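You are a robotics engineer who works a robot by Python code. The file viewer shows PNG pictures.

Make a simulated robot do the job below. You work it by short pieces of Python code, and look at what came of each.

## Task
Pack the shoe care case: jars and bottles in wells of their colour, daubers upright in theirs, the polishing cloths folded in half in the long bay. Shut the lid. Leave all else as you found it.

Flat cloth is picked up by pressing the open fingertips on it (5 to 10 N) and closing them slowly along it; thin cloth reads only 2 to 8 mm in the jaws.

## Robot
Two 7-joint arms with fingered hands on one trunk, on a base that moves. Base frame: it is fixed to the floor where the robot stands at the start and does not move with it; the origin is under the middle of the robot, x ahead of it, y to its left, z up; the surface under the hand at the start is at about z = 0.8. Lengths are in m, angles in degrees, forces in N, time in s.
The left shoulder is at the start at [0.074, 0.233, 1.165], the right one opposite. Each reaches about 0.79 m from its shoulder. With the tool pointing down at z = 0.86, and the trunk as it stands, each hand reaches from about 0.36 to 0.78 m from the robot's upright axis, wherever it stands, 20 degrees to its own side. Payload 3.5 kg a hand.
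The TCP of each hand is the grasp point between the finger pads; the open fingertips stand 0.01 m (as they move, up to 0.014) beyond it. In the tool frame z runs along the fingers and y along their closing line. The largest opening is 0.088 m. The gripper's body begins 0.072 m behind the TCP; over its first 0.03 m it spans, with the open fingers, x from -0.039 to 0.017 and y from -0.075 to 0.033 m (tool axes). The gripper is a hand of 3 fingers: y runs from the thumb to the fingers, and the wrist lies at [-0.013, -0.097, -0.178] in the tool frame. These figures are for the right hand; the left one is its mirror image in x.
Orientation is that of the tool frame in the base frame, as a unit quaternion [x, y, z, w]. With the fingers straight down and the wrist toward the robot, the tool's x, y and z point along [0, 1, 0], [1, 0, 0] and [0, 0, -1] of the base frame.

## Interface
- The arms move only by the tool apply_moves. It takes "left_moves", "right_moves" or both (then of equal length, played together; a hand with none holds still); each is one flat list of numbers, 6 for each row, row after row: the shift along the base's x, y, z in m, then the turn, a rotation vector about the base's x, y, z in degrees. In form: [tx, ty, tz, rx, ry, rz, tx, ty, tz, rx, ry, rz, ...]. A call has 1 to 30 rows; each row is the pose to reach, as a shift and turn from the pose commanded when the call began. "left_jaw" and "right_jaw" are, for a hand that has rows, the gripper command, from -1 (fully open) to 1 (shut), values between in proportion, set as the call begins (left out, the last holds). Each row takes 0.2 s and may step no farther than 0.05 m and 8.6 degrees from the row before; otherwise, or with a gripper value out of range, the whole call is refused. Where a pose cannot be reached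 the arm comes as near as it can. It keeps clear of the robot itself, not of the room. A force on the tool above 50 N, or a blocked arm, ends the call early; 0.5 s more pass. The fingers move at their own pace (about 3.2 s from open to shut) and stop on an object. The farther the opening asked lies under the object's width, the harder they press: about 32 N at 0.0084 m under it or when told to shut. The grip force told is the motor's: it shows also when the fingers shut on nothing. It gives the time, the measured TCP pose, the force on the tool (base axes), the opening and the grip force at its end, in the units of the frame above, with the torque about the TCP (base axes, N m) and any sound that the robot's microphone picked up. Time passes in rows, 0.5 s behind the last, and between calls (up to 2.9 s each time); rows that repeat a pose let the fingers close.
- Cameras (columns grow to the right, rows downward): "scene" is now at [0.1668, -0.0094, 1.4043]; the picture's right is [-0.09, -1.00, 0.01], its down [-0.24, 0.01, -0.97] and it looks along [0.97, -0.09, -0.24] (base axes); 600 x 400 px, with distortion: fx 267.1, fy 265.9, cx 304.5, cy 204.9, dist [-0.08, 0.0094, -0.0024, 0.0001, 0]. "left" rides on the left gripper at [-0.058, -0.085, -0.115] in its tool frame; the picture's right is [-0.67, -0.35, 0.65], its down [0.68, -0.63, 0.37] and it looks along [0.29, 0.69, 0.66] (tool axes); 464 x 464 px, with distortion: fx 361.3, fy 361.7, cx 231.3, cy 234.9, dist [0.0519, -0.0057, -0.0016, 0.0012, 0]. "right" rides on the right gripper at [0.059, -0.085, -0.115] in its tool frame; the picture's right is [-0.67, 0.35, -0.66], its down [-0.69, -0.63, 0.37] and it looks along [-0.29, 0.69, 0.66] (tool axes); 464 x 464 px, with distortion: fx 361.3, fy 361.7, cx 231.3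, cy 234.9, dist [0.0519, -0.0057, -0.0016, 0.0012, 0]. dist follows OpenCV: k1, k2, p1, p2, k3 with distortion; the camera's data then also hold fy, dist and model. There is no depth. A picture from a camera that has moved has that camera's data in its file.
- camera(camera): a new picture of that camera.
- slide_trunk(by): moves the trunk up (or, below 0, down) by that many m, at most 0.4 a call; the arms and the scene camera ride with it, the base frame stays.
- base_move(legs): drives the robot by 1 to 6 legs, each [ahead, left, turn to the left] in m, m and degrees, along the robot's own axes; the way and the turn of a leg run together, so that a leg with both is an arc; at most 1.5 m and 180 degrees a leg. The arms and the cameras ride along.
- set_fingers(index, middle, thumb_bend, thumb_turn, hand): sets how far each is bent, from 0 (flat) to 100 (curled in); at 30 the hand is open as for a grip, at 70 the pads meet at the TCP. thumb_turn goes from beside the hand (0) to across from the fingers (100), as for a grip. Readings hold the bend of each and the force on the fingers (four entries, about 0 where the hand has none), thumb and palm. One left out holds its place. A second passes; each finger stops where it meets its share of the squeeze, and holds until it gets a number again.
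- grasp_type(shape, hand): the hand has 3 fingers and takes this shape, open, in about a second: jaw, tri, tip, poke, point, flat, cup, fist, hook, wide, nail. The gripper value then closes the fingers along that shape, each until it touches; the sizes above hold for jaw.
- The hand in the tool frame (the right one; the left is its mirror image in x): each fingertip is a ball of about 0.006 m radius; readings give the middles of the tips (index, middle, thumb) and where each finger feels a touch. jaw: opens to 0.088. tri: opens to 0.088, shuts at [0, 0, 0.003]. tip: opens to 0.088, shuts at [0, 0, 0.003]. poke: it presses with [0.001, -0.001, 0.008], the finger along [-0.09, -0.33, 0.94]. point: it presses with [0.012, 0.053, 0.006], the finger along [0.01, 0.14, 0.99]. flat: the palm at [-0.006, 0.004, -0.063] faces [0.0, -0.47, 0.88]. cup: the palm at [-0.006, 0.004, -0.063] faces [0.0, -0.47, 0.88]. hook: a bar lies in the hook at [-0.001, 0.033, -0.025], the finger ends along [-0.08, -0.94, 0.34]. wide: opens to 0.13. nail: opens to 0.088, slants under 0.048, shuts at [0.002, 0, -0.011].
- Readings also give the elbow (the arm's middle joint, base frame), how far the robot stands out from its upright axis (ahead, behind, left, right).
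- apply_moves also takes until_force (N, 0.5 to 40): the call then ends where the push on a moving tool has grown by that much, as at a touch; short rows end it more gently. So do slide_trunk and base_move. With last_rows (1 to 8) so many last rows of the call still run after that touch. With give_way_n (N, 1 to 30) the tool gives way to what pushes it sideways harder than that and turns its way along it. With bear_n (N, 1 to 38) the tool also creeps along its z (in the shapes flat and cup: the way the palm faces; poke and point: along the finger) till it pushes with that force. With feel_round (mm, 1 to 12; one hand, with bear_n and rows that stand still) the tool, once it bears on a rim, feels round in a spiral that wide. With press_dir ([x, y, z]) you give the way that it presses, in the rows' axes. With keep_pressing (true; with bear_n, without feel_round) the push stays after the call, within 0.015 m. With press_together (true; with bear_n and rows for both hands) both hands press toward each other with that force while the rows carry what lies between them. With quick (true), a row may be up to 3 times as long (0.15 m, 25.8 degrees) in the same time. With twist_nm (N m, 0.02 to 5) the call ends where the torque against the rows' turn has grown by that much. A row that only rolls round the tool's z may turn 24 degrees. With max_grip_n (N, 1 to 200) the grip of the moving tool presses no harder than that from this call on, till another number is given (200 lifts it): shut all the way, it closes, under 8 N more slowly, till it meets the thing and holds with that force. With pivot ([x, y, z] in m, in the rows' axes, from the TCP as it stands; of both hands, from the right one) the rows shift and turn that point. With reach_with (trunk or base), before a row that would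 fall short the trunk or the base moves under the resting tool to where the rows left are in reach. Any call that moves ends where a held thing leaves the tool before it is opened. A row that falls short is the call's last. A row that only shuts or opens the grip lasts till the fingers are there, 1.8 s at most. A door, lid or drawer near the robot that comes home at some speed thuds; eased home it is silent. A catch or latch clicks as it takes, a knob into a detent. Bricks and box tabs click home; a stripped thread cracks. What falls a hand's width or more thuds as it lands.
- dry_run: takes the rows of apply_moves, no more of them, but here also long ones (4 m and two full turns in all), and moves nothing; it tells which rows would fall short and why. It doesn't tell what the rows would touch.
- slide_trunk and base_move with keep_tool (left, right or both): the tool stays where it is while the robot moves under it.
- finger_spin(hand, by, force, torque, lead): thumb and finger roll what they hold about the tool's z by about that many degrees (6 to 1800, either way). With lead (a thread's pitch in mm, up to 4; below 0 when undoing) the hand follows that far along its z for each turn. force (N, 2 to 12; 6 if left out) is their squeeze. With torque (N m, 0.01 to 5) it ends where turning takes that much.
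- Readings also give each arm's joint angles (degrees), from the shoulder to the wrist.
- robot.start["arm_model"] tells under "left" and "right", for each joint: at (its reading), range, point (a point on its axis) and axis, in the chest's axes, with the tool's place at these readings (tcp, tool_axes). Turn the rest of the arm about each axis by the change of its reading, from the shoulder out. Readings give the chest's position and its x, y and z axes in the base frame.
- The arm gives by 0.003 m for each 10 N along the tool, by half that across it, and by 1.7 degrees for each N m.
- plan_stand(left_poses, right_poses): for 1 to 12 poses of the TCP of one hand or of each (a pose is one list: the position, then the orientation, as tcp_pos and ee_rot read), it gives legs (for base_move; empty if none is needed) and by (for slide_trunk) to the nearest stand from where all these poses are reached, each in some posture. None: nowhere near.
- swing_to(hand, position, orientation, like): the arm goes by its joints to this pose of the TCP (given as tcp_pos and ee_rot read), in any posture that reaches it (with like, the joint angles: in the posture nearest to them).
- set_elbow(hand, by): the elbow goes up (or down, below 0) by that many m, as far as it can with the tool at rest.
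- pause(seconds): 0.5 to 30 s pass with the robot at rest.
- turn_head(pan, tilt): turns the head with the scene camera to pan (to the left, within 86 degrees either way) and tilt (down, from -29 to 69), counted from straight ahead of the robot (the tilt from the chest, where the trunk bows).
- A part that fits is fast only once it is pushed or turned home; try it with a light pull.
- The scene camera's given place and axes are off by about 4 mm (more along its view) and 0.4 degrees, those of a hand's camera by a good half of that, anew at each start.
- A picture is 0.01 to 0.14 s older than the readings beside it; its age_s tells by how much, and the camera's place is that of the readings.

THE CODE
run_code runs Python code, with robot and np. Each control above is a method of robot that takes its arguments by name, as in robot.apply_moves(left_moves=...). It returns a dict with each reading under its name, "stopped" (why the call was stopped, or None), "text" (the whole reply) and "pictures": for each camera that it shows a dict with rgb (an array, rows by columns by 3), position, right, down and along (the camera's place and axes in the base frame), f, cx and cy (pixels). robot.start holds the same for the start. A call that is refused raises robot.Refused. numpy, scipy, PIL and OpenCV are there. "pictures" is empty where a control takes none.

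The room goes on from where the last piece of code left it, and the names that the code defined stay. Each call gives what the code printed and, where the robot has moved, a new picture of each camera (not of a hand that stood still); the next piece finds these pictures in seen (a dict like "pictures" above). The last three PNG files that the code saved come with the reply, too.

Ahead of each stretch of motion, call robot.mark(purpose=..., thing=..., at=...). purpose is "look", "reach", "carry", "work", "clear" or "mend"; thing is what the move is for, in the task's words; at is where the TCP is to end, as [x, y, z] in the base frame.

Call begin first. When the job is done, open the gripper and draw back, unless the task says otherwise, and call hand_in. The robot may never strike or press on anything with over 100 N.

Request:
begin()

```text
The code runs in /workdir/runs/start0.
clock: 0.0
left_tcp_pos: [0.4362, 0.0992, 1.1182]
left_ee_rot: [0.708, 0.706, 0.001, -0.002]
left_ft_force: [0.0, 0.0, 0.0]
left_ft_torque: [0.0, 0.0, 0.0]
left_gripper_width: 0.0877
left_grip_force: 0.0
left_shape: jaw
left_bend: [30.0, 30.0, 30.0, 97.0]
left_finger forces: [0.0, 0.0, 0.0, 0.0, 0.1, 0.0]
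left_fingertips: [[-0.0048, 0.0487, 0.0018], [0.0086, 0.0499, 0.0029], [0.0, -0.05, 0.0011]]
left_joint angles: [107.1, 62.6, -64.9, 126.2, 115.8, -113.4, 124.4]
left_elbow: [0.307, 0.397, 1.267]
right_tcp_pos: [0.4665, -0.3105, 1.149]
right_ee_rot: [0.706, 0.708, 0.0, -0.001]
right_ft_force: [0.0, 0.0, 0.0]
right_ft_torque: [0.0, 0.0, 0.0]
right_gripper_width: 0.0877
right_grip_force: 0.0
right_shape: jaw
right_bend: [30.0, 30.0, 30.0, 97.0]
right_finger forces: [0.1, 0.0, 0.0, 0.0, 0.0, 0.0]
right_fingertips: [[0.0049, 0.0491, 0.0017], [-0.0093, 0.0498, 0.0031], [0.0001, -0.0506, 0.0008]]
right_joint angles: [149.8, 97.8, -122.8, 118.8, -108.7, 76.1, -154.2]
right_elbow: [0.136, -0.493, 1.308]
trunk travel left (down, up): [-0.225, 0.23]
robot x, y, heading: [-0.0015, 0.0014, 0.1]
stands out: [0.53, 0.23, 0.46, 0.57]
chest position: [0.0155, -0.0008, 1.1475]
chest axes: [[0.9897, 0.0001, -0.143], [0.0, 1.0, 0.0007], [0.143, -0.0007, 0.9897]]
head pan, tilt: [-5.2, 5.8]
at 0 s; pictures: scene, right, left
```

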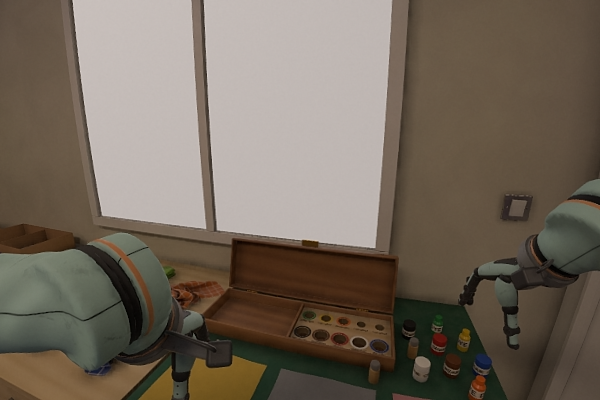

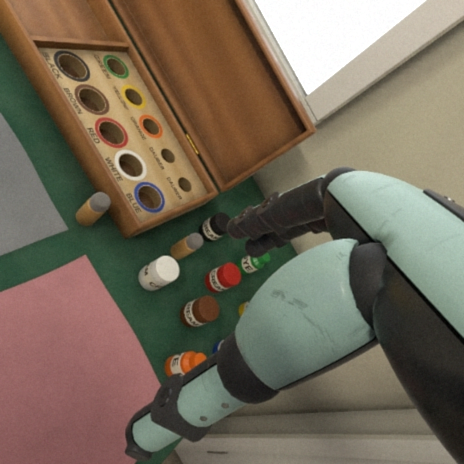

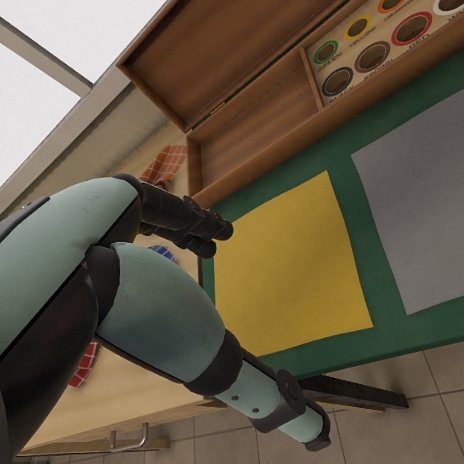

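```python
import json
print({k:(v if k not in('pictures','text') else None) for k,v in robot.start.items()})
for k,p in robot.start['pictures'].items():
    print(k,{a:(b if a!='rgb' else b.shape) for a,b in p.items()})
robot.mark(purpose="look", thing="shoe care case and the things on the mat", at=[0.4665,-0.3105,1.149])
r=robot.turn_head(pan=-10,tilt=38)
print(r['text'])
```

```text
{'stopped': None, 'text': None, 'clock': 0.0, 'left_tcp_pos': [0.4362, 0.0992, 1.1182], 'left_ee_rot': [0.708, 0.706, 0.001, -0.002], 'left_ft_force': [0.0, 0.0, 0.0], 'left_ft_torque': [0.0, 0.0, 0.0], 'left_gripper_width': 0.0877, 'left_grip_force': 0.0, 'left_shape': 'jaw', 'left_bend': [30.0, 30.0, 30.0, 97.0], 'left_finger forces': [0.0, 0.0, 0.0, 0.0, 0.1, 0.0], 'left_fingertips': [[-0.0048, 0.0487, 0.0018], [0.0086, 0.0499, 0.0029], [0.0, -0.05, 0.0011]], 'left_joint angles': [107.1, 62.6, -64.9, 126.2, 115.8, -113.4, 124.4], 'left_elbow': [0.307, 0.397, 1.267], 'right_tcp_pos': [0.4665, -0.3105, 1.149], 'right_ee_rot': [0.706, 0.708, 0.0, -0.001], 'right_ft_force': [0.0, 0.0, 0.0], 'right_ft_torque': [0.0, 0.0, 0.0], 'right_gripper_width': 0.0877, 'right_grip_force': 0.0, 'right_shape': 'jaw', 'right_bend': [30.0, 30.0, 30.0, 97.0], 'right_finger forces': [0.1, 0.0, 0.0, 0.0, 0.0, 0.0], 'right_fingertips': [[0.0049, 0.0491, 0.0017], [-0.0093, 0.0498, 0.0031], [0.0001, -0.0506, 0.0008]], 'right_joint angles': [149.8, 97.8, -122.8, 118.8, -108.7, 76.1, -154.2], 'right_elbow': [0.136, -0.493, 1.308], 'trunk travel left (down, up)': [-0.225, 0.23], 'robot x, y, heading': [-0.0015, 0.0014, 0.1], 'stands out': [0.53, 0.23, 0.46, 0.57], 'chest position': [0.0155, -0.0008, 1.1475], 'chest axes': [[0.9897, 0.0001, -0.143], [0.0, 1.0, 0.0007], [0.143, -0.0007, 0.9897]], 'head pan, tilt': [-5.2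, 5.8], 'pictures': None, 'arm_model': {'left': {'at': [107.12, 62.58, -64.92, 126.16, 115.81, -113.38, 124.41], 'range': [[-66.0, 170.0], [-23.0, 147.0], [-147.0, 147.0], [2.0, 144.0], [-164.0, 164.0], [-164.0, 164.0], [-172.0, 172.0]], 'point': [[0.0367, 0.1738, 0.0007], [0.0557, 0.2336, 0.0254], [0.1162, 0.2895, 0.0624], [0.2716, 0.3974, 0.1597], [0.2956, 0.3072, 0.1819], [0.2957, 0.1133, 0.195], [0.3348, 0.1133, 0.1563]], 'axis': [[0.0007, -0.9555, -0.2949], [-0.297, -0.2818, 0.9124], [-0.67, -0.6193, -0.4094], [0.5574, -0.0555, -0.8284], [-0.0005, 0.9977, -0.0672], [-0.8576, 0.4904, -0.1547], [-0.7104, -0.0004, 0.7038]], 'slides': [False, False, False, False, False, False, False], 'tcp': [0.4172, 0.1007, 0.0329], 'tool_axes': [[0.001, 1.0, 0.0016], [0.9896, -0.0012, 0.1438], [0.1438, 0.0014, -0.9896]]}, 'right': {'at': [149.85, 97.82, -122.83, 118.8, -108.75, 76.14, -154.15], 'range': [[-66.0, 170.0], [-23.0, 147.0], [-147.0, 147.0], [2.0, 144.0], [-164.0, 164.0], [-164.0, 164.0], [-172.0, 172.0]], 'point': [[0.0367, -0.1722, 0.001], [0.0466, -0.2286, 0.0365], [0.0538, -0.31, 0.0751], [0.0963, -0.4923, 0.1762], [0.178, -0.4507, 0.2046], [0.3211, -0.3217, 0.2304], [0.3602, -0.3217, 0.1917]], 'axis': [[-0.0009, -0.9551, 0.2962], [0.866, -0.1488, -0.4774], [0.0805, -0.9007, 0.4269], [-0.4601, 0.3463, 0.8175], [0.736, 0.6638, 0.133], [0.089, 0.7792, -0.6204], [0.7106, 0.0005, -0.7036]], 'slides': [False, False, False, False, False, False, False], 'tcp': [0.4426, -0.3089, 0.0684], 'tool_axes': [[-0.001, 1.0, -0.0003], [0.9896, 0.001, 0.1441], [0.1441, -0.0001, -0.9896]]}}}
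scene {'position': array([ 0.1668, -0.0094,  1.4043]), 'right': array([-0.0896, -0.9959,  0.0123]), 'down': array([-0.2423,  0.0098, -0.9702]), 'along': array([ 0.9661, -0.0899, -0.2422]), 'f': 267.1, 'cx': 304.5, 'cy': 204.9, 'fy': 265.9, 'dist': array([-0.08  ,  0.0094, -0.0024,  0.0001,  0.    ]), 'model': 'radial', 'age_s': 0.051, 'rgb': (400, 600, 3)}
right {'position': array([ 0.3807, -0.2532,  1.2642]), 'right': array([ 0.3496, -0.6713,  0.6537]), 'down': array([-0.6312, -0.6843, -0.3651]), 'along': array([ 0.6924, -0.285 , -0.6629]), 'f': 361.3, 'cx': 231.3, 'cy': 234.9, 'fy': 361.7, 'dist': array([ 0.0519, -0.0057, -0.0016,  0.0012,  0.    ]), 'model': 'radial', 'age_s': 0.03, 'rgb': (464, 464, 3)}
left {'position': array([0.3512, 0.0413, 1.233 ]), 'right': array([-0.3527, -0.6668, -0.6564]), 'down': array([-0.6284,  0.6886, -0.3618]), 'along': array([ 0.6933,  0.2849, -0.6619]), 'f': 361.3, 'cx': 231.3, 'cy': 234.9, 'fy': 361.7, 'dist': array([ 0.0519, -0.0057, -0.0016,  0.0012,  0.    ]), 'model': 'radial', 'age_s': 0.02, 'rgb': (464, 464, 3)}
clock: 1.4
left_tcp_pos: [0.4359, 0.0991, 1.1184]
left_ee_rot: [0.708, 0.706, 0.0, -0.002]
left_ft_force: [0.0, -0.1, -0.4]
left_ft_torque: [0.05, 0.0, -0.02]
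left_gripper_width: 0.0877
left_grip_force: 0.0
left_shape: jaw
left_bend: [30.0, 30.0, 30.0, 97.0]
left_finger forces: [0.0, 0.1, 0.1, 0.0, 0.0, 0.0]
left_fingertips: [[-0.0048, 0.0487, 0.0018], [0.0086, 0.0499, 0.0029], [0.0, -0.05, 0.0011]]
left_joint angles: [107.2, 62.6, -65.0, 126.1, 116.0, -113.4, 124.4]
left_elbow: [0.307, 0.396, 1.267]
right_tcp_pos: [0.4663, -0.3106, 1.1487]
right_ee_rot: [0.706, 0.708, -0.001, -0.002]
right_ft_force: [-0.8, 1.0, 0.8]
right_ft_torque: [-0.15, -0.05, -0.06]
right_gripper_width: 0.0877
right_grip_force: 0.1
right_shape: jaw
right_bend: [30.0, 30.0, 30.0, 97.0]
right_finger forces: [0.0, 0.0, 0.0, 0.1, 0.0, 0.0]
right_fingertips: [[0.0049, 0.0491, 0.0017], [-0.0093, 0.0498, 0.0031], [0.0001, -0.0506, 0.0008]]
right_joint angles: [149.8, 97.9, -122.8, 118.8, -108.7, 76.2, -154.2]
right_elbow: [0.136, -0.493, 1.308]
trunk travel left (down, up): [-0.225, 0.23]
robot x, y, heading: [-0.0015, 0.0014, 0.1]
stands out: [0.53, 0.23, 0.46, 0.57]
chest position: [0.0155, -0.0008, 1.1475]
chest axes: [[0.9897, 0.0001, -0.143], [0.0, 1.0, 0.0007], [0.143, -0.0007, 0.9897]]
head pan, tilt: [-10.0, 38.1]
at 1 s; pictures: scene
```

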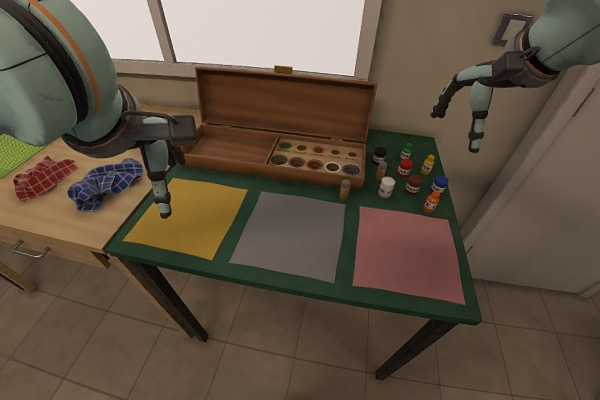

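```python
import cv2, numpy as np
from PIL import Image
from scipy.spatial.transform import Rotation as R
np.set_printoptions(precision=4,suppress=True)
P0={k:v for k,v in robot.start['pictures'].items()}
S1=seen['scene']
def K(p): return np.array([[p['f'],0,p['cx']],[0,p.get('fy',p['f']),p['cy']],[0,0,1.]])
def Rm(p): return np.stack([p['right'],p['down'],p['along']],1)
def ray(p,u,v):
    x=cv2.undistortPointsIter(np.array([[[u,v]]],float),K(p),np.array(p['dist'],float),None,None,(3,100,1e-10))[0,0]
    d=Rm(p)@np.array([x[0],x[1],1.]); return d/np.linalg.norm(d)
def onz(p,u,v,z):
    d=ray(p,u,v); o=np.array(p['position']); return o+d*(z-o[2])/d[2]
def proj(p,X):
    X=np.atleast_2d(np.array(X,float)); c=(X-np.array(p['position']))@Rm(p)
    uv,_=cv2.projectPoints(c,np.zeros(3),np.zeros(3),K(p),np.array(p['dist'],float)); return uv[:,0]
def tri(obs):
    A=np.zeros((3,3));b=np.zeros(3)
    for p,u,v in obs:
        d=ray(p,u,v);M=np.eye(3)-np.outer(d,d);A+=M;b+=M@np.array(p['position'])
    X=np.linalg.solve(A,b)
    return X,[np.round(proj(p,X)[0]-[u,v],1) for p,u,v in obs]
def crop(p,x0,y0,x1,y1,s,name,grid=10,pts=None,gain=1.0):
    im=p['rgb'][y0:y1,x0:x1]
    im=np.clip(im.astype(float)*gain,0,255).astype(np.uint8)
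    im=cv2.resize(im,None,fx=s,fy=s,interpolation=cv2.INTER_CUBIC)
    im=np.ascontiguousarray(im)
    if grid:
        for x in range((x0+grid-1)//grid*grid,x1,grid):
            X=int((x-x0+.5)*s); cv2.line(im,(X,0),(X,8),(255,255,0),1)
            if x%(2*grid)==0: cv2.putText(im,str(x),(X-12,20),0,0.4,(255,255,0),1)
        for y in range((y0+grid-1)//grid*grid,y1,grid):
            Y=int((y-y0+.5)*s); cv2.line(im,(0,Y),(8,Y),(255,255,0),1)
            if y%(2*grid)==0: cv2.putText(im,str(y),(10,Y+4),0,0.4,(255,255,0),1)
    if pts is not None:
        for u,v in pts:
            cv2.circle(im,(int(round((u-x0+.5)*s)),int(round((v-y0+.5)*s))),1,(0,255,255),-1)
    Image.fromarray(im).save(name)
print({a:b for a,b in S1.items() if a!='rgb'})
crop(S1,250,120,470,230,6,'a.png',gain=1.5)
crop(P0['right'],20,20,300,400,4,'b.png',gain=1.2)
crop(S1,90,50,400,300,4,'c.png',gain=1.5)
```

```text
{'position': array([ 0.1524, -0.0161,  1.3537]), 'right': array([-0.1723, -0.9848,  0.0242]), 'down': array([-0.7134,  0.1078, -0.6924]), 'along': array([ 0.6793, -0.1366, -0.7211]), 'f': 267.1, 'cx': 304.5, 'cy': 204.9, 'fy': 265.9, 'dist': array([-0.08  ,  0.0094, -0.0024,  0.0001,  0.    ]), 'model': 'radial', 'age_s': 0.021}
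at 1 s; pictures: a.png, b.png, c.png
```

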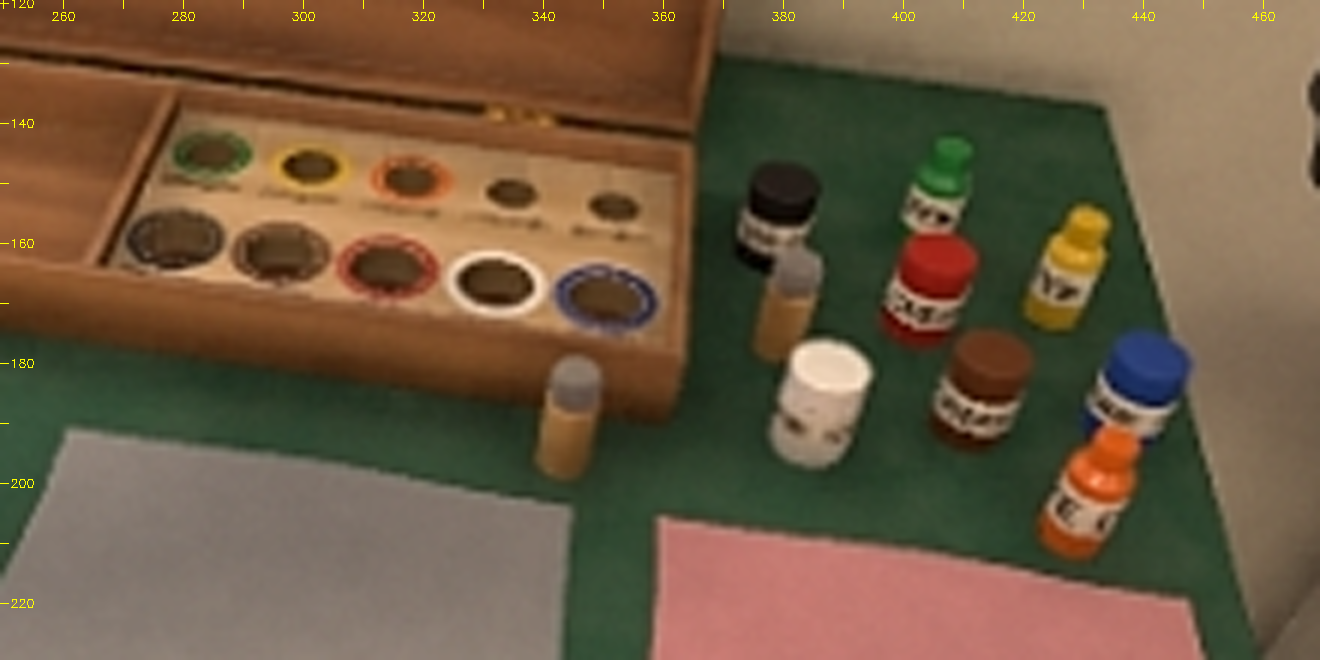

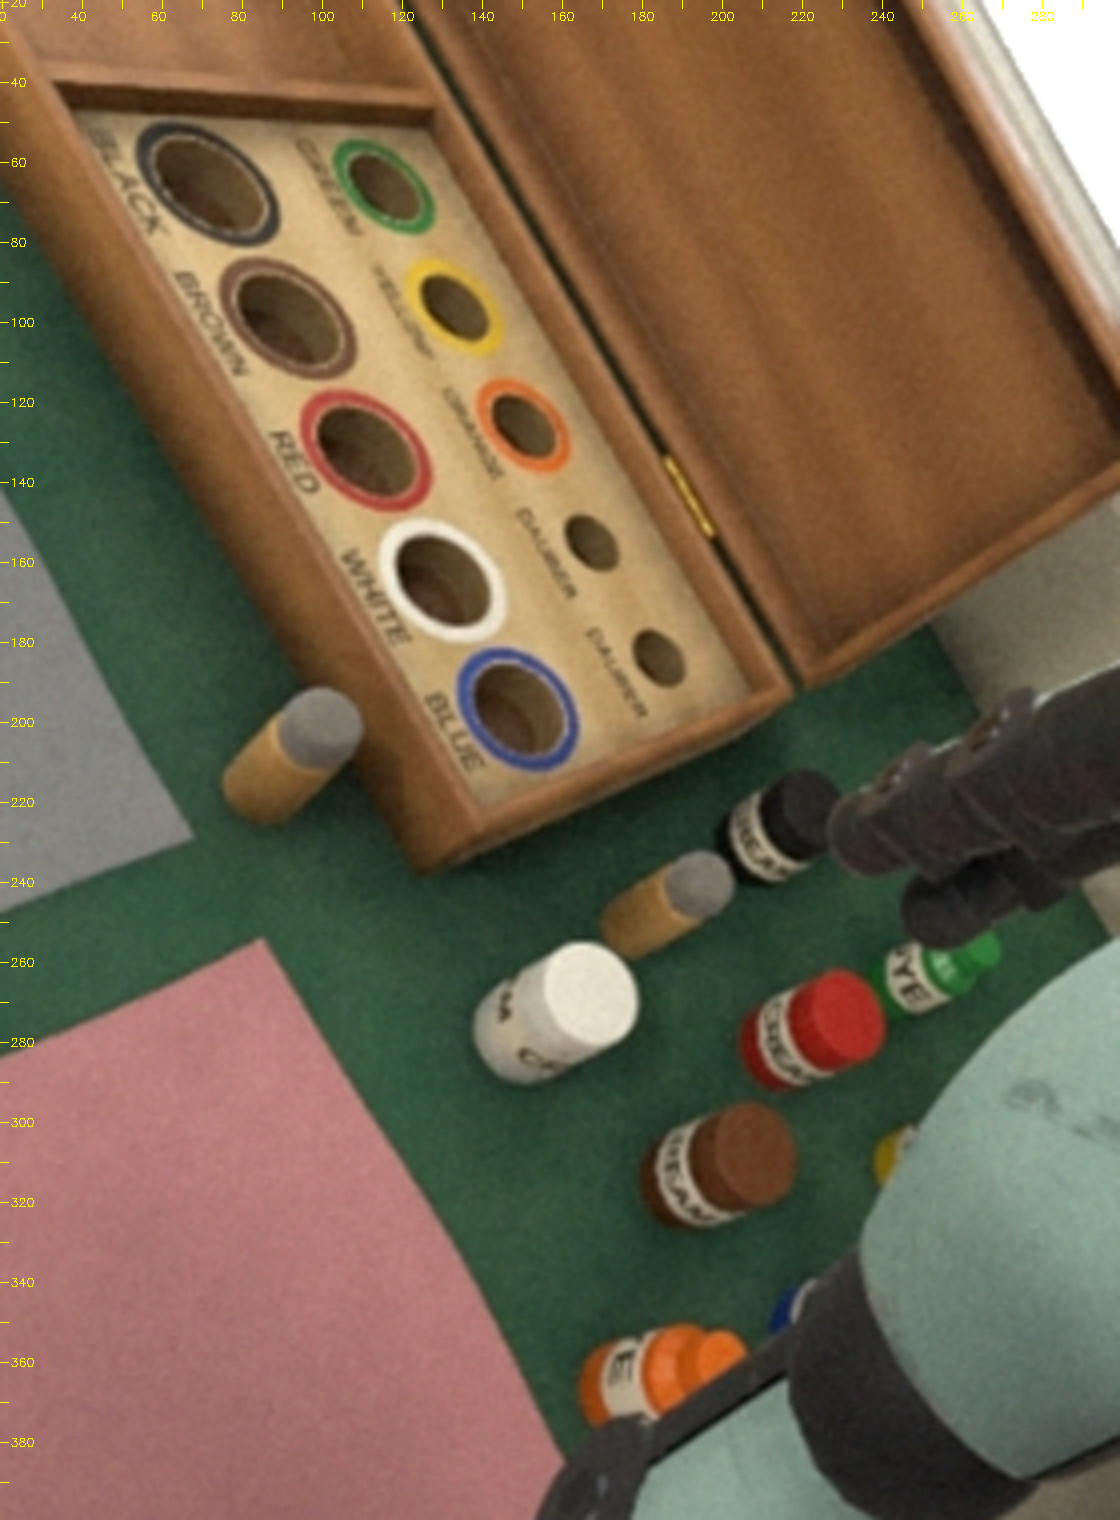

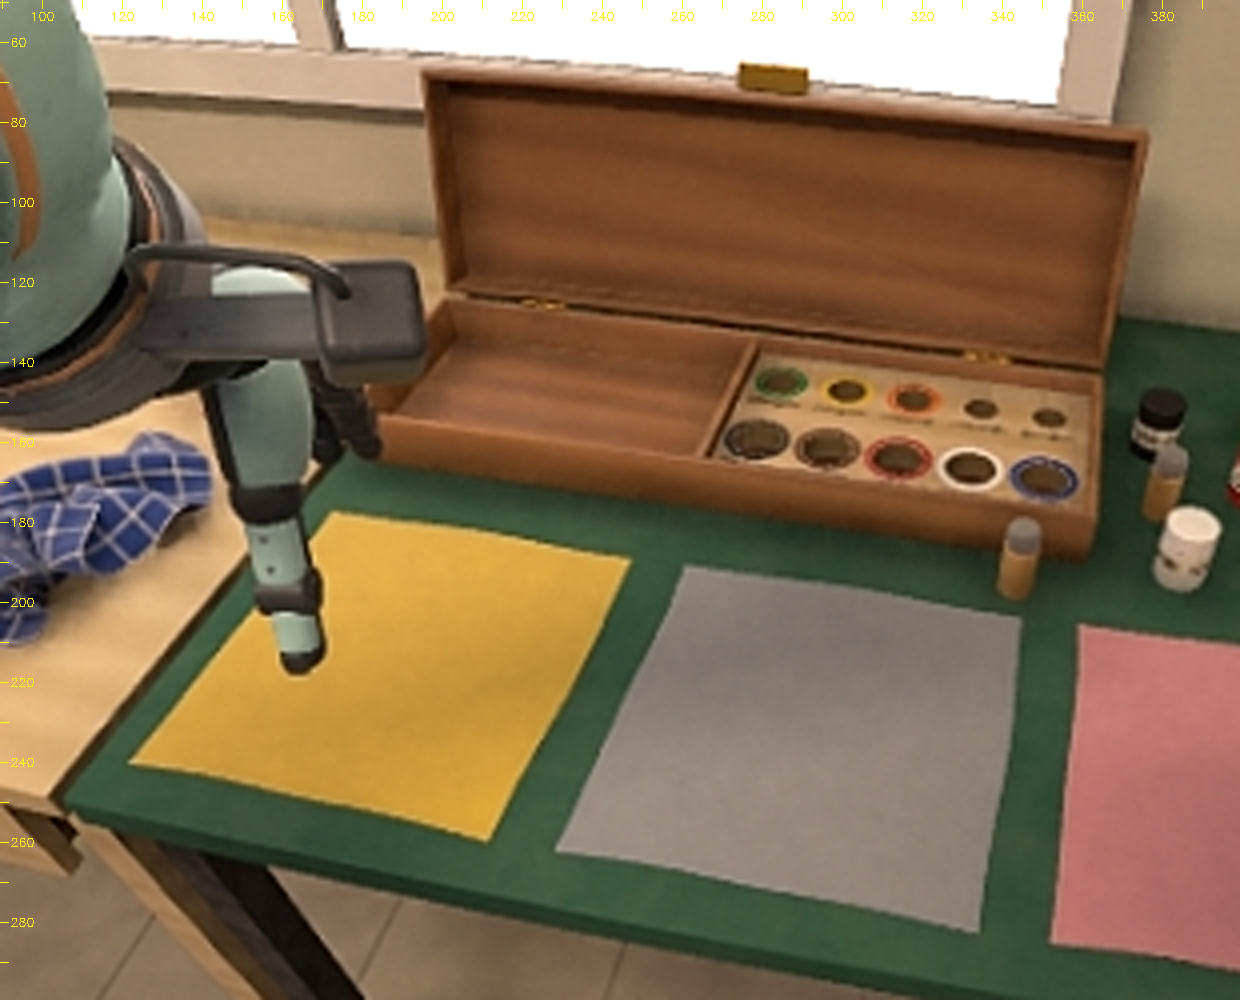

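```python
A=lambda X,Y:(S1,250+X/6-.5,120+Y/6-.5)
B=lambda X,Y:(P0['right'],20+X/4-.5,20+Y/4-.5)
C=lambda X,Y:(S1,90+X/4-.5,50+Y/4-.5)
pts={
'w_black':[A(175,239),B(208,184)],
'w_brown':[A(281,253),B(288,318)],
'w_red':[A(388,267),B(366,450)],
'w_white':[A(496,283),B(443,580)],
'w_blue':[A(606,298),B(518,709)],
'w_green':[A(212,153),B(384,187)],
'w_yellow':[A(311,166),B(454,307)],
'w_orange':[A(411,179),B(523,425)],
'w_d1':[A(511,193),B(592,543)],
'w_d2':[A(615,207),B(659,658)],
'white_top':[A(829,366),B(590,994)],
'red_top':[A(939,256),B(841,1015)],
'brown_top':[A(992,355),B(754,1153)],
'black_top':[A(785,181),B(806,808)],
'd1_top':[A(576,374),B(326,722)],
'd2_top':[A(799,264),B(702,882)],
'grey_FR':[A(572,508),B(194,835)],
'pink_FL':[A(659,516),B(263,938)],
'box_nr_top':[A(686,355),B(478,832)],
'box_nr_bot':[A(672,420),B(422,876)],
'box_fr_top':[A(696,143),B(793,694)],
}
for k,o in pts.items():
    X,e=tri(o); print(k,X,e)
crop(P0['left'],100,0,464,400,3,'a.png',gain=1.4)
crop(S1,330,180,500,340,6,'b.png',gain=1.5)
crop(P0['scene'],180,220,520,400,4,'c.png',gain=1.6)
```

```text
w_black [ 0.855  -0.0697  0.8272] [array([0.8, 1.8]), array([ 1.6, -4. ])]
w_brown [ 0.8322 -0.1242  0.8293] [array([0.9, 1.7]), array([ 1.5, -3.8])]
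w_red [ 0.8095 -0.178   0.8315] [array([0.9, 1.7]), array([ 1.4, -3.8])]
w_white [ 0.7881 -0.2315  0.8322] [array([1. , 1.6]), array([ 1.2, -3.6])]
w_blue [ 0.7642 -0.2842  0.8355] [array([1.1, 1.5]), array([ 1. , -3.7])]
w_green [ 0.9344 -0.0993  0.8266] [array([0.8, 1.9]), array([ 1.7, -3.8])]
w_yellow [ 0.9117 -0.1536  0.8281] [array([0.8, 1.8]), array([ 1.6, -3.7])]
w_orange [ 0.8892 -0.2073  0.8297] [array([0.8, 1.7]), array([ 1.5, -3.6])]
w_d1 [ 0.87   -0.2612  0.8285] [array([0.9, 1.7]), array([ 1.4, -3.6])]
w_d2 [ 0.8442 -0.314   0.8328] [array([1. , 1.6]), array([ 1.2, -3.4])]
white_top [ 0.6697 -0.3633  0.8616] [array([1.5, 1.3]), array([ 0.3, -4.1])]
red_top [ 0.7378 -0.4506  0.8673] [array([1.4, 1.1]), array([ 0.2, -3.5])]
brown_top [ 0.6629 -0.4442  0.8659] [array([1.6, 1. ]), array([-0.3, -3.8])]
black_top [ 0.8089 -0.394   0.867 ] [array([1.3, 1.7]), array([ 1., -4.])]
d1_top [ 0.6795 -0.2402  0.8622] [array([1.3, 1.7]), array([ 1. , -4.5])]
d2_top [ 0.7366 -0.3728  0.8693] [array([1.5, 1.6]), array([ 0.7, -4.2])]
grey_FR [ 0.6496 -0.237   0.8052] [array([1.1, 1.2]), array([ 0.6, -3.4])]
pink_FL [ 0.6348 -0.2754  0.8091] [array([1.2, 1.1]), array([ 0.4, -3.4])]
box_nr_top [ 0.6928 -0.3001  0.8558] [array([1.3, 1.5]), array([ 0.8, -4.1])]
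box_nr_bot [ 0.6916 -0.3001  0.8147] [array([1.3, 1.3]), array([ 0.6, -3.7])]
box_fr_top [ 0.8686 -0.3663  0.8538] [array([1. , 1.7]), array([ 1.3, -3.7])]
at 1 s; pictures: a.png, b.png, c.png
```

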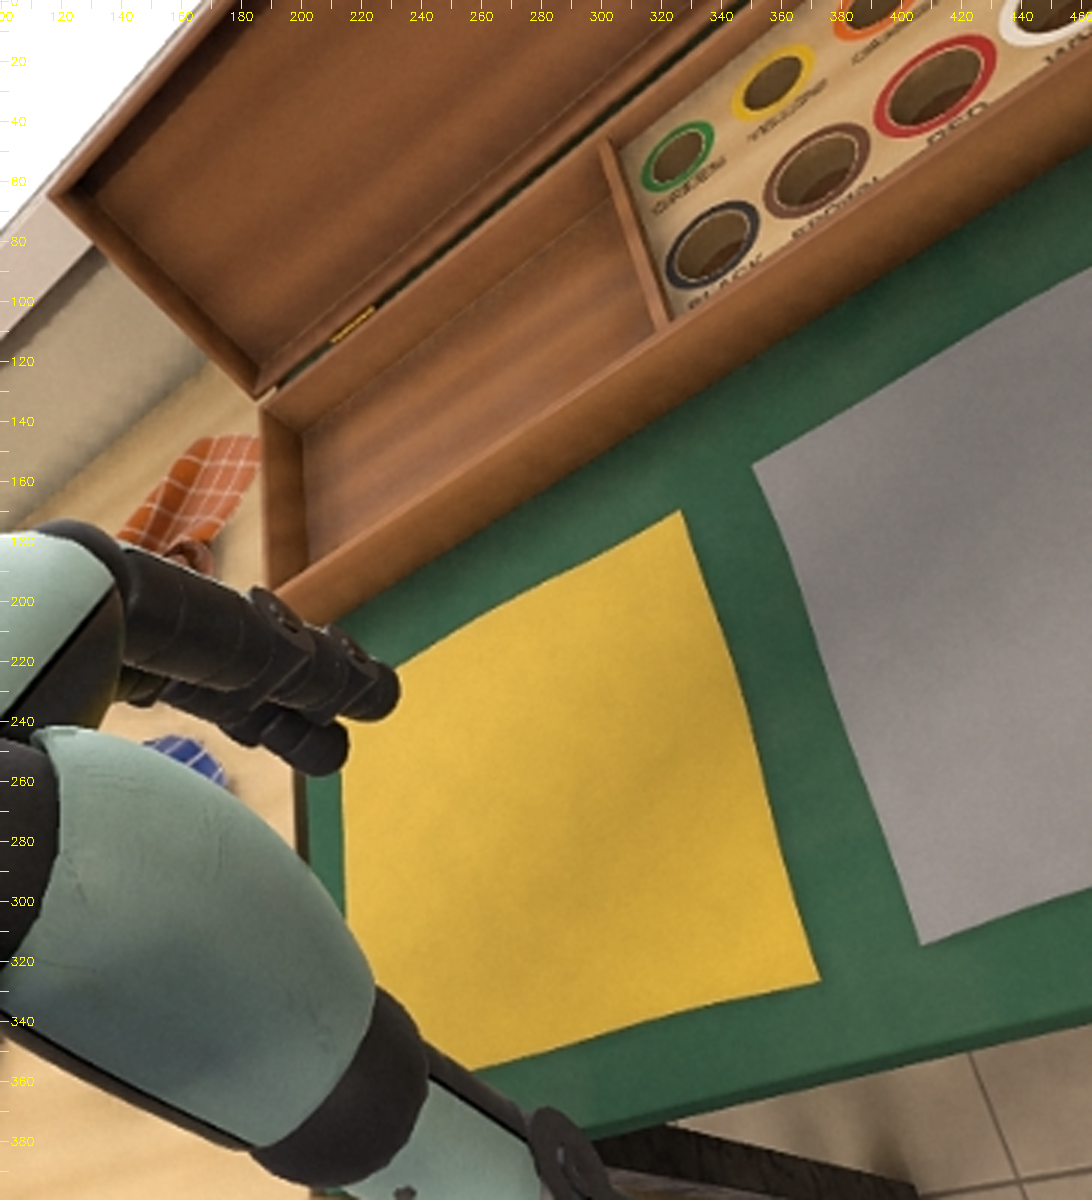

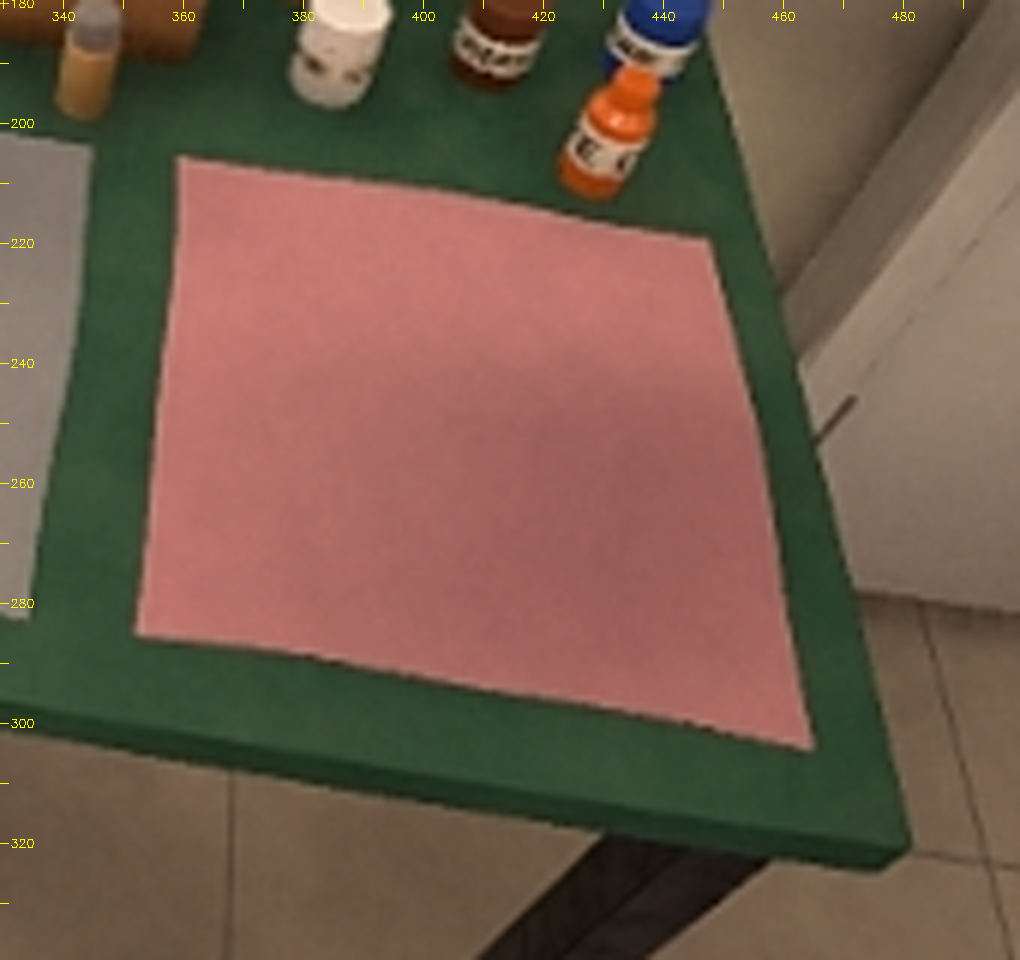

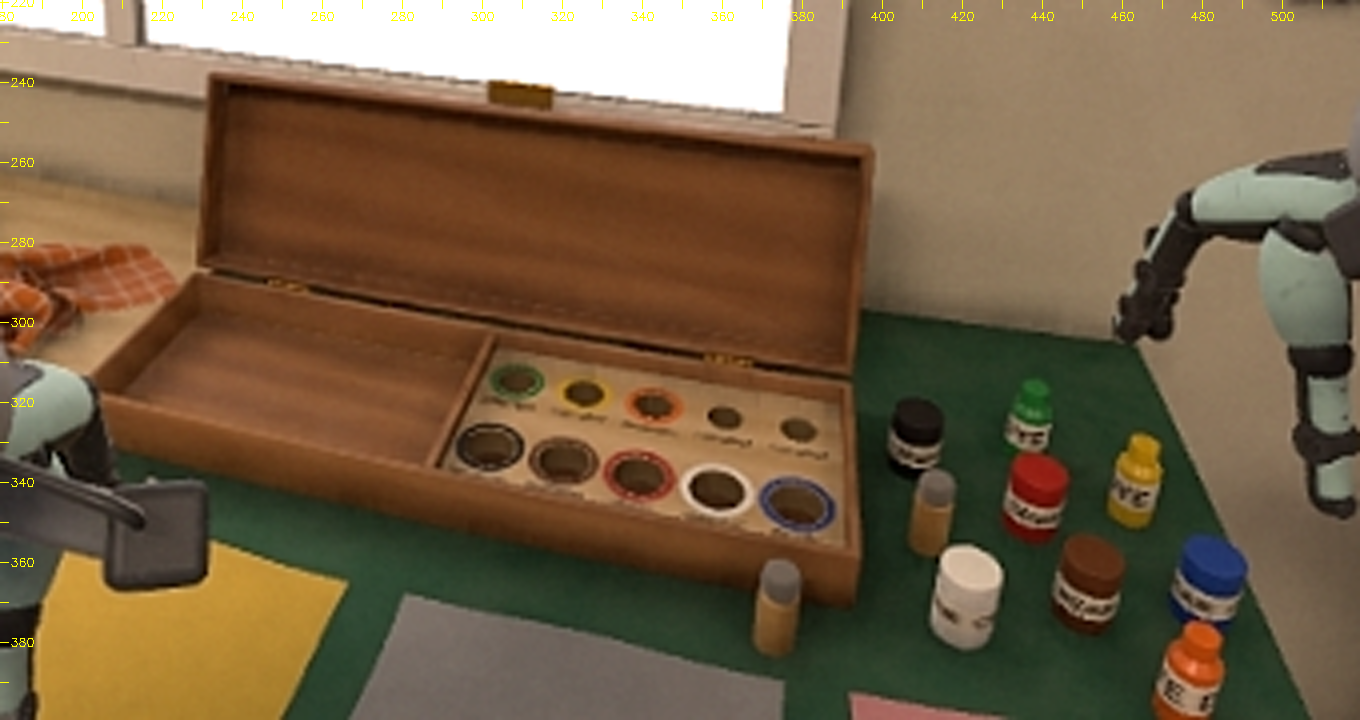

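```python
from scipy.optimize import least_squares
L=lambda X,Y:(P0['left'],100+X/3-.5,0+Y/3-.5)
D=lambda X,Y:(S1,330+X/6-.5,180+Y/6-.5)
E=lambda X,Y:(P0['scene'],180+X/4-.5,220+Y/4-.5)
for k in P0: P0[k]['cam']=k
S1['cam']='scene'
pts['w_black']+= [L(713,245),E(490,446)]
pts['w_brown']+= [L(817,171),E(564,461)]
pts['w_red']+= [L(935,86),E(640,475)]
pts['w_white']+= [E(717,489)]
pts['w_blue']+= [E(797,504)]
pts['w_green']+= [L(678,157),E(516,381)]
pts['w_yellow']+= [L(773,83),E(584,393)]
pts['w_orange']+= [E(654,405)]
pts['w_d1']+= [E(725,417)]
pts['w_d2']+= [E(799,430)]
pts['yel_FR']=[C(632,561),L(681,509),E(349,582)]
pts['yel_NR']=[C(490,842),L(821,981)]
pts['grey_FL']=[C(684,565),L(752,465),E(405,594)]
pts['grey_NL']=[C(555,850),L(921,945)]
pts['grey_FR']+=[E(784,682)]
pts['pink_FL']+=[E(850,692)]
pts['lid_TL']=[C(422,70),L(48,195),E(209,73)]
pts['lid_TR']=[C(1149,131),E(875,146),(P0['right'],315.5,129)]
pts['box_fl_top']=[C(442,298),L(259,403),E(194,272)]
pts['div_far']=[C(755,340),L(605,141),E(491,335),B(432,98)]
pts['div_near']=[C(703,456),L(663,325),E(433,467),B(55,84)]
def corr(p,e):
    q=dict(p);M=Rm(p);M2=M@R.from_rotvec(e[:3]).as_matrix()
    q['right'],q['down'],q['along']=M2[:,0],M2[:,1],M2[:,2];q['position']=np.array(p['position'])+M@e[3:6];return q
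CAM={'scene':np.zeros(6),'left':np.zeros(6),'right':np.zeros(6)}
def BA(pts,planes=(),verbose=True):
    names=list(pts);X0=np.array([tri(pts[k])[0] for k in names])
    cams=['scene','left','right']
    sig=np.array([[np.radians(.4)/1.3]*3+[.003,.003,.005]]+[[np.radians(.24)/1.3]*3+[.002,.002,.0025]]*2)
    def f(x):
        e=dict(zip(cams,x[:18].reshape(3,6)));X=x[18:].reshape(-1,3);r=[(x[:18]/sig.ravel())]
        cache={}
        for i,k in enumerate(names):
            for p,u,v in pts[k]:
                if id(p) not in cache: cache[id(p)]=corr(p,e[p['cam']])
                r.append((proj(cache[id(p)],X[i])[0]-[u,v])/.4)
        for g in planes:
            z=np.array([X[names.index(k),2] for k in g]); r.append((z-z.mean())/.0007)
        return np.concatenate(r)
    s=least_squares(f,np.r_[np.zeros(18),X0.ravel()],loss='soft_l1',x_scale=.003)
    e=dict(zip(cams,s.x[:18].reshape(3,6)));X=dict(zip(names,s.x[18:].reshape(-1,3)))
    if verbose:
        for c in cams: print(c,np.degrees(e[c][:3]),e[c][3:])
        for k in names: print(k,X[k],[np.round(proj(corr(p,e[p['cam']]),X[k])[0]-[u,v],1).tolist() for p,u,v in pts[k]])
    return e,X
planes=[[k for k in pts if k.startswith('w_')],['yel_FR','yel_NR','grey_FL','grey_NL','grey_FR','pink_FL'],['white_top','red_top','brown_top','black_top']]
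CAM,XX=BA(pts,planes)
cc=lambda p:corr(p,CAM[p['cam']])
zt=XX['grey_FR'][2]
def oz(o,z): return onz(cc(o[0]),o[1],o[2],z)
for k,o in {'yel_FL':C(333,512),'yel_NL':C(128,763),'grey_NR':C(979,932),'pink_NL':D(135,634),'pink_NR':D(815,750),'pink_FR':D(709,240),'tab_NR':D(912,845),'tab_NL':C(63,800),'tab_FR':A(1106,105),'tab_F':A(720,55)}.items():
    XX[k]=oz(o,zt);print(k,XX[k])
```

```text
scene [-0.2253  0.357   0.2474] [0.0001 0.0035 0.0092]
left [ 0.0044  0.0373 -0.4472] [ 0.0007 -0.0001 -0.0039]
right [ 0.0969 -0.064   0.1439] [-0.0002 -0.0017  0.0027]
w_black [ 0.8457 -0.0735  0.8306] [[0.1, 0.0], [0.0, 0.1], [-0.2, 0.1], [0.1, 0.2]]
w_brown [ 0.8256 -0.1264  0.8304] [[-0.1, 0.0], [-0.0, 0.1], [-0.0, -0.1], [-0.1, -0.0]]
w_red [ 0.8054 -0.1795  0.8305] [[-0.1, 0.1], [0.1, 0.1], [0.0, -0.0], [-0.2, 0.0]]
w_white [ 0.7851 -0.2324  0.8304] [[-0.1, -0.1], [0.0, 0.0], [0.0, 0.1]]
w_blue [ 0.7644 -0.2853  0.8304] [[-0.2, -0.0], [0.0, 0.0], [0.1, 0.0]]
w_green [ 0.9227 -0.1025  0.8303] [[-0.1, 0.2], [-0.0, -0.2], [-0.0, -0.1], [0.3, 0.1]]
w_yellow [ 0.9023 -0.1555  0.8303] [[-0.1, 0.1], [0.0, -0.1], [0.0, -0.1], [0.1, 0.1]]
w_orange [ 0.8818 -0.2085  0.8305] [[-0.1, 0.1], [0.1, 0.0], [-0.0, 0.1]]
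w_d1 [ 0.8617 -0.2617  0.8303] [[0.2, -0.0], [-0.0, -0.2], [0.1, 0.1]]
w_d2 [ 0.8409 -0.3146  0.8304] [[-0.1, -0.0], [-0.0, 0.1], [-0.0, -0.1]]
white_top [ 0.6741 -0.3669  0.8514] [[0.3, 0.0], [-0.0, -0.1]]
red_top [ 0.7482 -0.4586  0.8515] [[-0.1, 0.0], [0.0, 0.0]]
brown_top [ 0.6708 -0.4516  0.8513] [[0.4, -0.2], [-0.1, -0.1]]
black_top [ 0.819  -0.3999  0.8516] [[-0.4, 0.8], [0.2, 0.0]]
d1_top [ 0.6799 -0.2415  0.8569] [[0.2, 0.2], [0.0, -0.1]]
d2_top [ 0.7409 -0.3764  0.8594] [[0.2, 0.3], [0.0, -0.2]]
grey_FR [ 0.6504 -0.238   0.8002] [[-0.1, -0.3], [-0.1, 0.4], [-0.2, -0.2]]
pink_FL [ 0.6381 -0.2767  0.8001] [[-0.4, -0.1], [-0.0, 0.2], [0.1, -0.2]]
box_nr_top [ 0.6949 -0.3019  0.8484] [[0.1, 0.1], [0.0, -0.1]]
box_nr_bot [ 0.694  -0.3018  0.8072] [[-0.0, -0.1], [-0.0, 0.0]]
box_fr_top [ 0.8648 -0.3668  0.851 ] [[0.1, 0.2], [0.0, -0.1]]
yel_FR [0.754  0.0313 0.8001] [[0.2, -0.5], [0.1, 0.1], [-0.1, 0.0]]
yel_NR [0.5207 0.1238 0.8001] [[-0.0, -0.0], [0.0, -0.0]]
grey_FL [ 0.7415 -0.0067  0.8002] [[0.3, -0.0], [0.0, 0.1], [-0.1, -0.1]]
grey_NL [0.5091 0.0858 0.8002] [[-0.0, 0.1], [-0.0, -0.1]]
lid_TL [1.1339 0.1686 1.0298] [[-0.3, -0.0], [0.2, -0.1], [-0.0, -0.0]]
lid_TR [ 0.9188 -0.3871  1.0355] [[0.1, -0.6], [-0.1, -0.2], [-0.3, 0.2]]
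box_fl_top [1.0523 0.1789 0.8654] [[0.7, -0.7], [-0.2, 0.5], [0.3, 0.2]]
div_far [ 0.9708 -0.0863  0.8437] [[0.0, 0.1], [-0.4, -0.1], [0.3, -0.2], [-0.2, 0.2]]
div_near [ 0.8171 -0.0283  0.8394] [[-0.2, 0.5], [1.6, 0.0], [-0.3, 0.0], [0.4, -0.4]]
yel_FL [0.8449 0.2623 0.8002]
yel_NL [0.613  0.3568 0.8002]
grey_NR [ 0.418  -0.1465  0.8002]
pink_NL [ 0.4047 -0.1838  0.8002]
pink_NR [ 0.3128 -0.416   0.8002]
pink_FR [ 0.5459 -0.5084  0.8002]
tab_NR [ 0.2734 -0.4316  0.8002]
tab_NL [0.589  0.3908 0.8002]
tab_FR [ 0.9482 -0.6924  0.8002]
tab_F [ 1.0374 -0.455   0.8002]
at 1 s; pictures: none, as the robot has not moved
```

```python
TH=np.radians(-21.0)
RT=R.from_euler('z',TH).as_matrix()
def T2W(p): return RT@np.array(p,float)
def W2T(p): return RT.T@np.array(p,float)
R0=np.array([[0,1,0],[1,0,0],[0,0,-1.]])
def ori(yaw=0,pitch=0,roll=0):
    # yaw about z (table axes); pitch>0: fingers point away from the robot
    return RT@R.from_euler('z',yaw,degrees=True).as_matrix()@R.from_euler('y',-pitch,degrees=True).as_matrix()@R.from_euler('x',roll,degrees=True).as_matrix()@R0
def pose(p,yaw=0,pitch=0): return list(map(float,T2W(p)))+list(map(float,R.from_matrix(ori(yaw,pitch)).as_quat()))
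for k,v in XX.items(): print(k,W2T(v))
for k,o,z in [('blue',A(1147,358),.8515),('green',A(954,150),.862),('yellow',A(1089,218),.862),('orange',A(1117,441),.862)]:
    print(k,W2T(oz(o,z)))
for k,o in [('blue',A(1125,425)),('green',A(931,225)),('yellow',A(1052,311)),('orange',A(1069,535)),('white',A(812,437)),('d1',A(563,460)),('d2',A(780,343))]:
    print(k,'base',W2T(oz(o,.8)))
ps=[pose([0.95,-0.185,0.845]),pose([0.898,0.235,0.85]),pose([0.898,0.235,0.92]),pose([0.79,-0.275,0.84]),pose([0.72,0.018,0.84]),pose([0.72,-0.25,0.84])]
r=robot.plan_stand(right_poses=ps);print(r['text'])
for a in [0.95,1.0,1.05,1.1,1.15]:
    r=robot.plan_stand(right_poses=[pose([a,0.0,0.85])]);print(a,r['text'])
```

```text
w_black [0.8159 0.2345 0.8306]
w_brown [0.8161 0.1778 0.8304]
w_red [0.8162 0.1211 0.8305]
w_white [0.8163 0.0644 0.8304]
w_blue [0.8159 0.0075 0.8304]
w_green [0.8982 0.2349 0.8303]
w_yellow [0.8981 0.1782 0.8303]
w_orange [0.898  0.1213 0.8305]
w_d1 [0.8982 0.0645 0.8303]
w_d2 [0.8977 0.0076 0.8304]
white_top [ 0.7608 -0.101   0.8514]
red_top [ 0.8629 -0.16    0.8515]
brown_top [ 0.7881 -0.1813  0.8513]
black_top [ 0.9079 -0.0799  0.8516]
d1_top [0.7213 0.0182 0.8569]
d2_top [ 0.8265 -0.0858  0.8594]
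grey_FR [0.6925 0.0109 0.8002]
pink_FL [ 0.6949 -0.0296  0.8001]
box_nr_top [ 0.7569 -0.0328  0.8484]
box_nr_bot [ 0.7561 -0.0331  0.8072]
box_fr_top [ 0.9388 -0.0326  0.851 ]
yel_FR [0.6927 0.2994 0.8001]
yel_NR [0.4418 0.3022 0.8001]
grey_FL [0.6947 0.2595 0.8002]
grey_NL [0.4445 0.2625 0.8002]
lid_TL [0.9982 0.5638 1.0298]
lid_TR [ 0.9965 -0.0321  1.0355]
box_fl_top [0.9183 0.5441 0.8654]
div_far [0.9372 0.2673 0.8437]
div_near [0.773  0.2664 0.8394]
yel_FL [0.6948 0.5477 0.8002]
yel_NL [0.4445 0.5528 0.8002]
grey_NR [0.4427 0.013  0.8002]
pink_NL [ 0.4437 -0.0266  0.8002]
pink_NR [ 0.4411 -0.2762  0.8002]
pink_FR [ 0.6919 -0.279   0.8002]
tab_NR [ 0.4099 -0.305   0.8002]
tab_NL [0.4099 0.5759 0.8002]
tab_FR [ 1.1334 -0.3066  0.8002]
tab_F [ 1.1315 -0.0531  0.8002]
blue [ 0.8022 -0.2575  0.8515]
green [ 0.9502 -0.1726  0.862 ]
yellow [ 0.9015 -0.2396  0.862 ]
orange [ 0.7242 -0.2269  0.862 ]
blue base [ 0.8112 -0.2674  0.8   ]
green base [ 0.9672 -0.179   0.8   ]
yellow base [ 0.9001 -0.2409  0.8   ]
orange base [ 0.7235 -0.2271  0.8   ]
white base [ 0.7666 -0.1045  0.8   ]
d1 base [0.7234 0.0174 0.8   ]
d2 base [ 0.8376 -0.0891  0.8   ]
legs: [[0.225, 0.075, 0.0]]
by: -0.2
0.95 legs: [[0.225, 0.0, 0.0]]
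by: -0.1
1.0 legs: [[0.3, 0.0, 0.0]]
by: -0.1
1.05 legs: [[0.3, -0.075, 0.0]]
by: -0.1
1.1 legs: [[0.3, -0.075, 0.0], [0.0, 0.0, 15.0]]
by: -0.1
1.15 legs: [[0.3, -0.075, 0.0], [0.0, 0.0, 15.0]]
by: -0.1
at 1 s; pictures: scene
```

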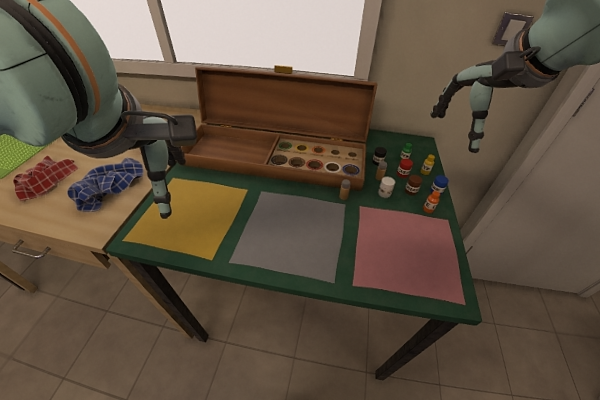

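```python
robot.mark(purpose="look", thing="room between the robot and the table", at=[0.4665,-0.3105,1.149])
r=robot.turn_head(pan=0,tilt=62)
S2=r['pictures']['scene'];S2['cam']='scene'
print({a:b for a,b in S2.items() if a!='rgb'})
crop(S2,0,0,600,400,2,'a.png',grid=20,gain=1.7)
```

```text
Traceback (most recent call last):
  File "code6", line 4, in <module>
    S2=r['pictures']['scene'];S2['cam']='scene'
       ~~~~~~~~~~~~~^^^^^^^^^
KeyError: 'scene'
at 3 s; pictures: scene
```

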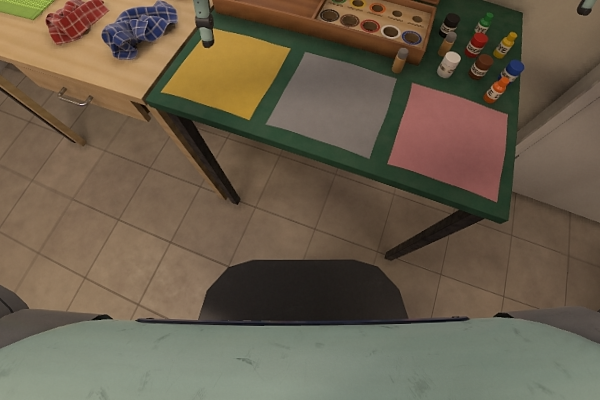

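```python
S2=seen['scene'];S2['cam']='scene'
print({a:b for a,b in S2.items() if a!='rgb'})
for z in (0.1,0.2,0.3,0.4):
    print(z,[onz(cc(S2),u,v,z) for u,v in [(250,260),(355,260),(205,293),(400,293)]])
print('legs',W2T(onz(cc(S2),236,203,0)),W2T(onz(cc(S2),389,258,0)),W2T(onz(cc(S2),80,143,0)))
print('chest',[onz(cc(S2),300,322,z) for z in (1.2,1.1,1.0,0.8)])
print(robot.pause.__doc__ if hasattr(robot.pause,'__doc__') else '')
print([m for m in dir(robot) if not m.startswith('_')])
crop(S2,150,180,450,400,4,'a.png',grid=20,gain=3)
crop(S2,380,0,540,120,8,'b.png',grid=10,gain=1.6)
```

```text
{'position': array([ 0.1268, -0.0009,  1.3247]), 'right': array([ 0.    , -1.    , -0.0007]), 'down': array([-0.9414,  0.0002, -0.3372]), 'along': array([ 0.3372,  0.0007, -0.9414]), 'f': 267.1, 'cx': 304.5, 'cy': 204.9, 'fy': 265.9, 'dist': array([-0.08  ,  0.0094, -0.0024,  0.0001,  0.    ]), 'model': 'radial', 'age_s': 0.035, 'cam': 'scene'}
0.1 [array([0.2917, 0.2401, 0.1   ]), array([ 0.2891, -0.2352,  0.1   ]), array([0.1449, 0.4321, 0.1   ]), array([ 0.1401, -0.4263,  0.1   ])]
0.2 [array([0.2781, 0.2203, 0.2   ]), array([ 0.2758, -0.2159,  0.2   ]), array([0.1434, 0.3964, 0.2   ]), array([ 0.139 , -0.3912,  0.2   ])]
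0.3 [array([0.2645, 0.2004, 0.3   ]), array([ 0.2624, -0.1966,  0.3   ]), array([0.1419, 0.3608, 0.3   ]), array([ 0.1379, -0.3562,  0.3   ])]
0.4 [array([0.2509, 0.1806, 0.4   ]), array([ 0.249 , -0.1773,  0.4   ]), array([0.1404, 0.3251, 0.4   ]), array([ 0.1367, -0.3212,  0.4   ])]
legs [ 0.4379  0.5445 -0.    ] [ 0.4413 -0.2851  0.    ] [0.4447 1.6178 0.    ]
chest [array([0.1172, 0.0005, 1.2   ]), array([0.109 , 0.0017, 1.1   ]), array([0.1008, 0.003 , 1.    ]), array([0.0844, 0.0055, 0.8   ])]
None
['Refused', 'start']
at 3 s; pictures: a.png, b.png
```

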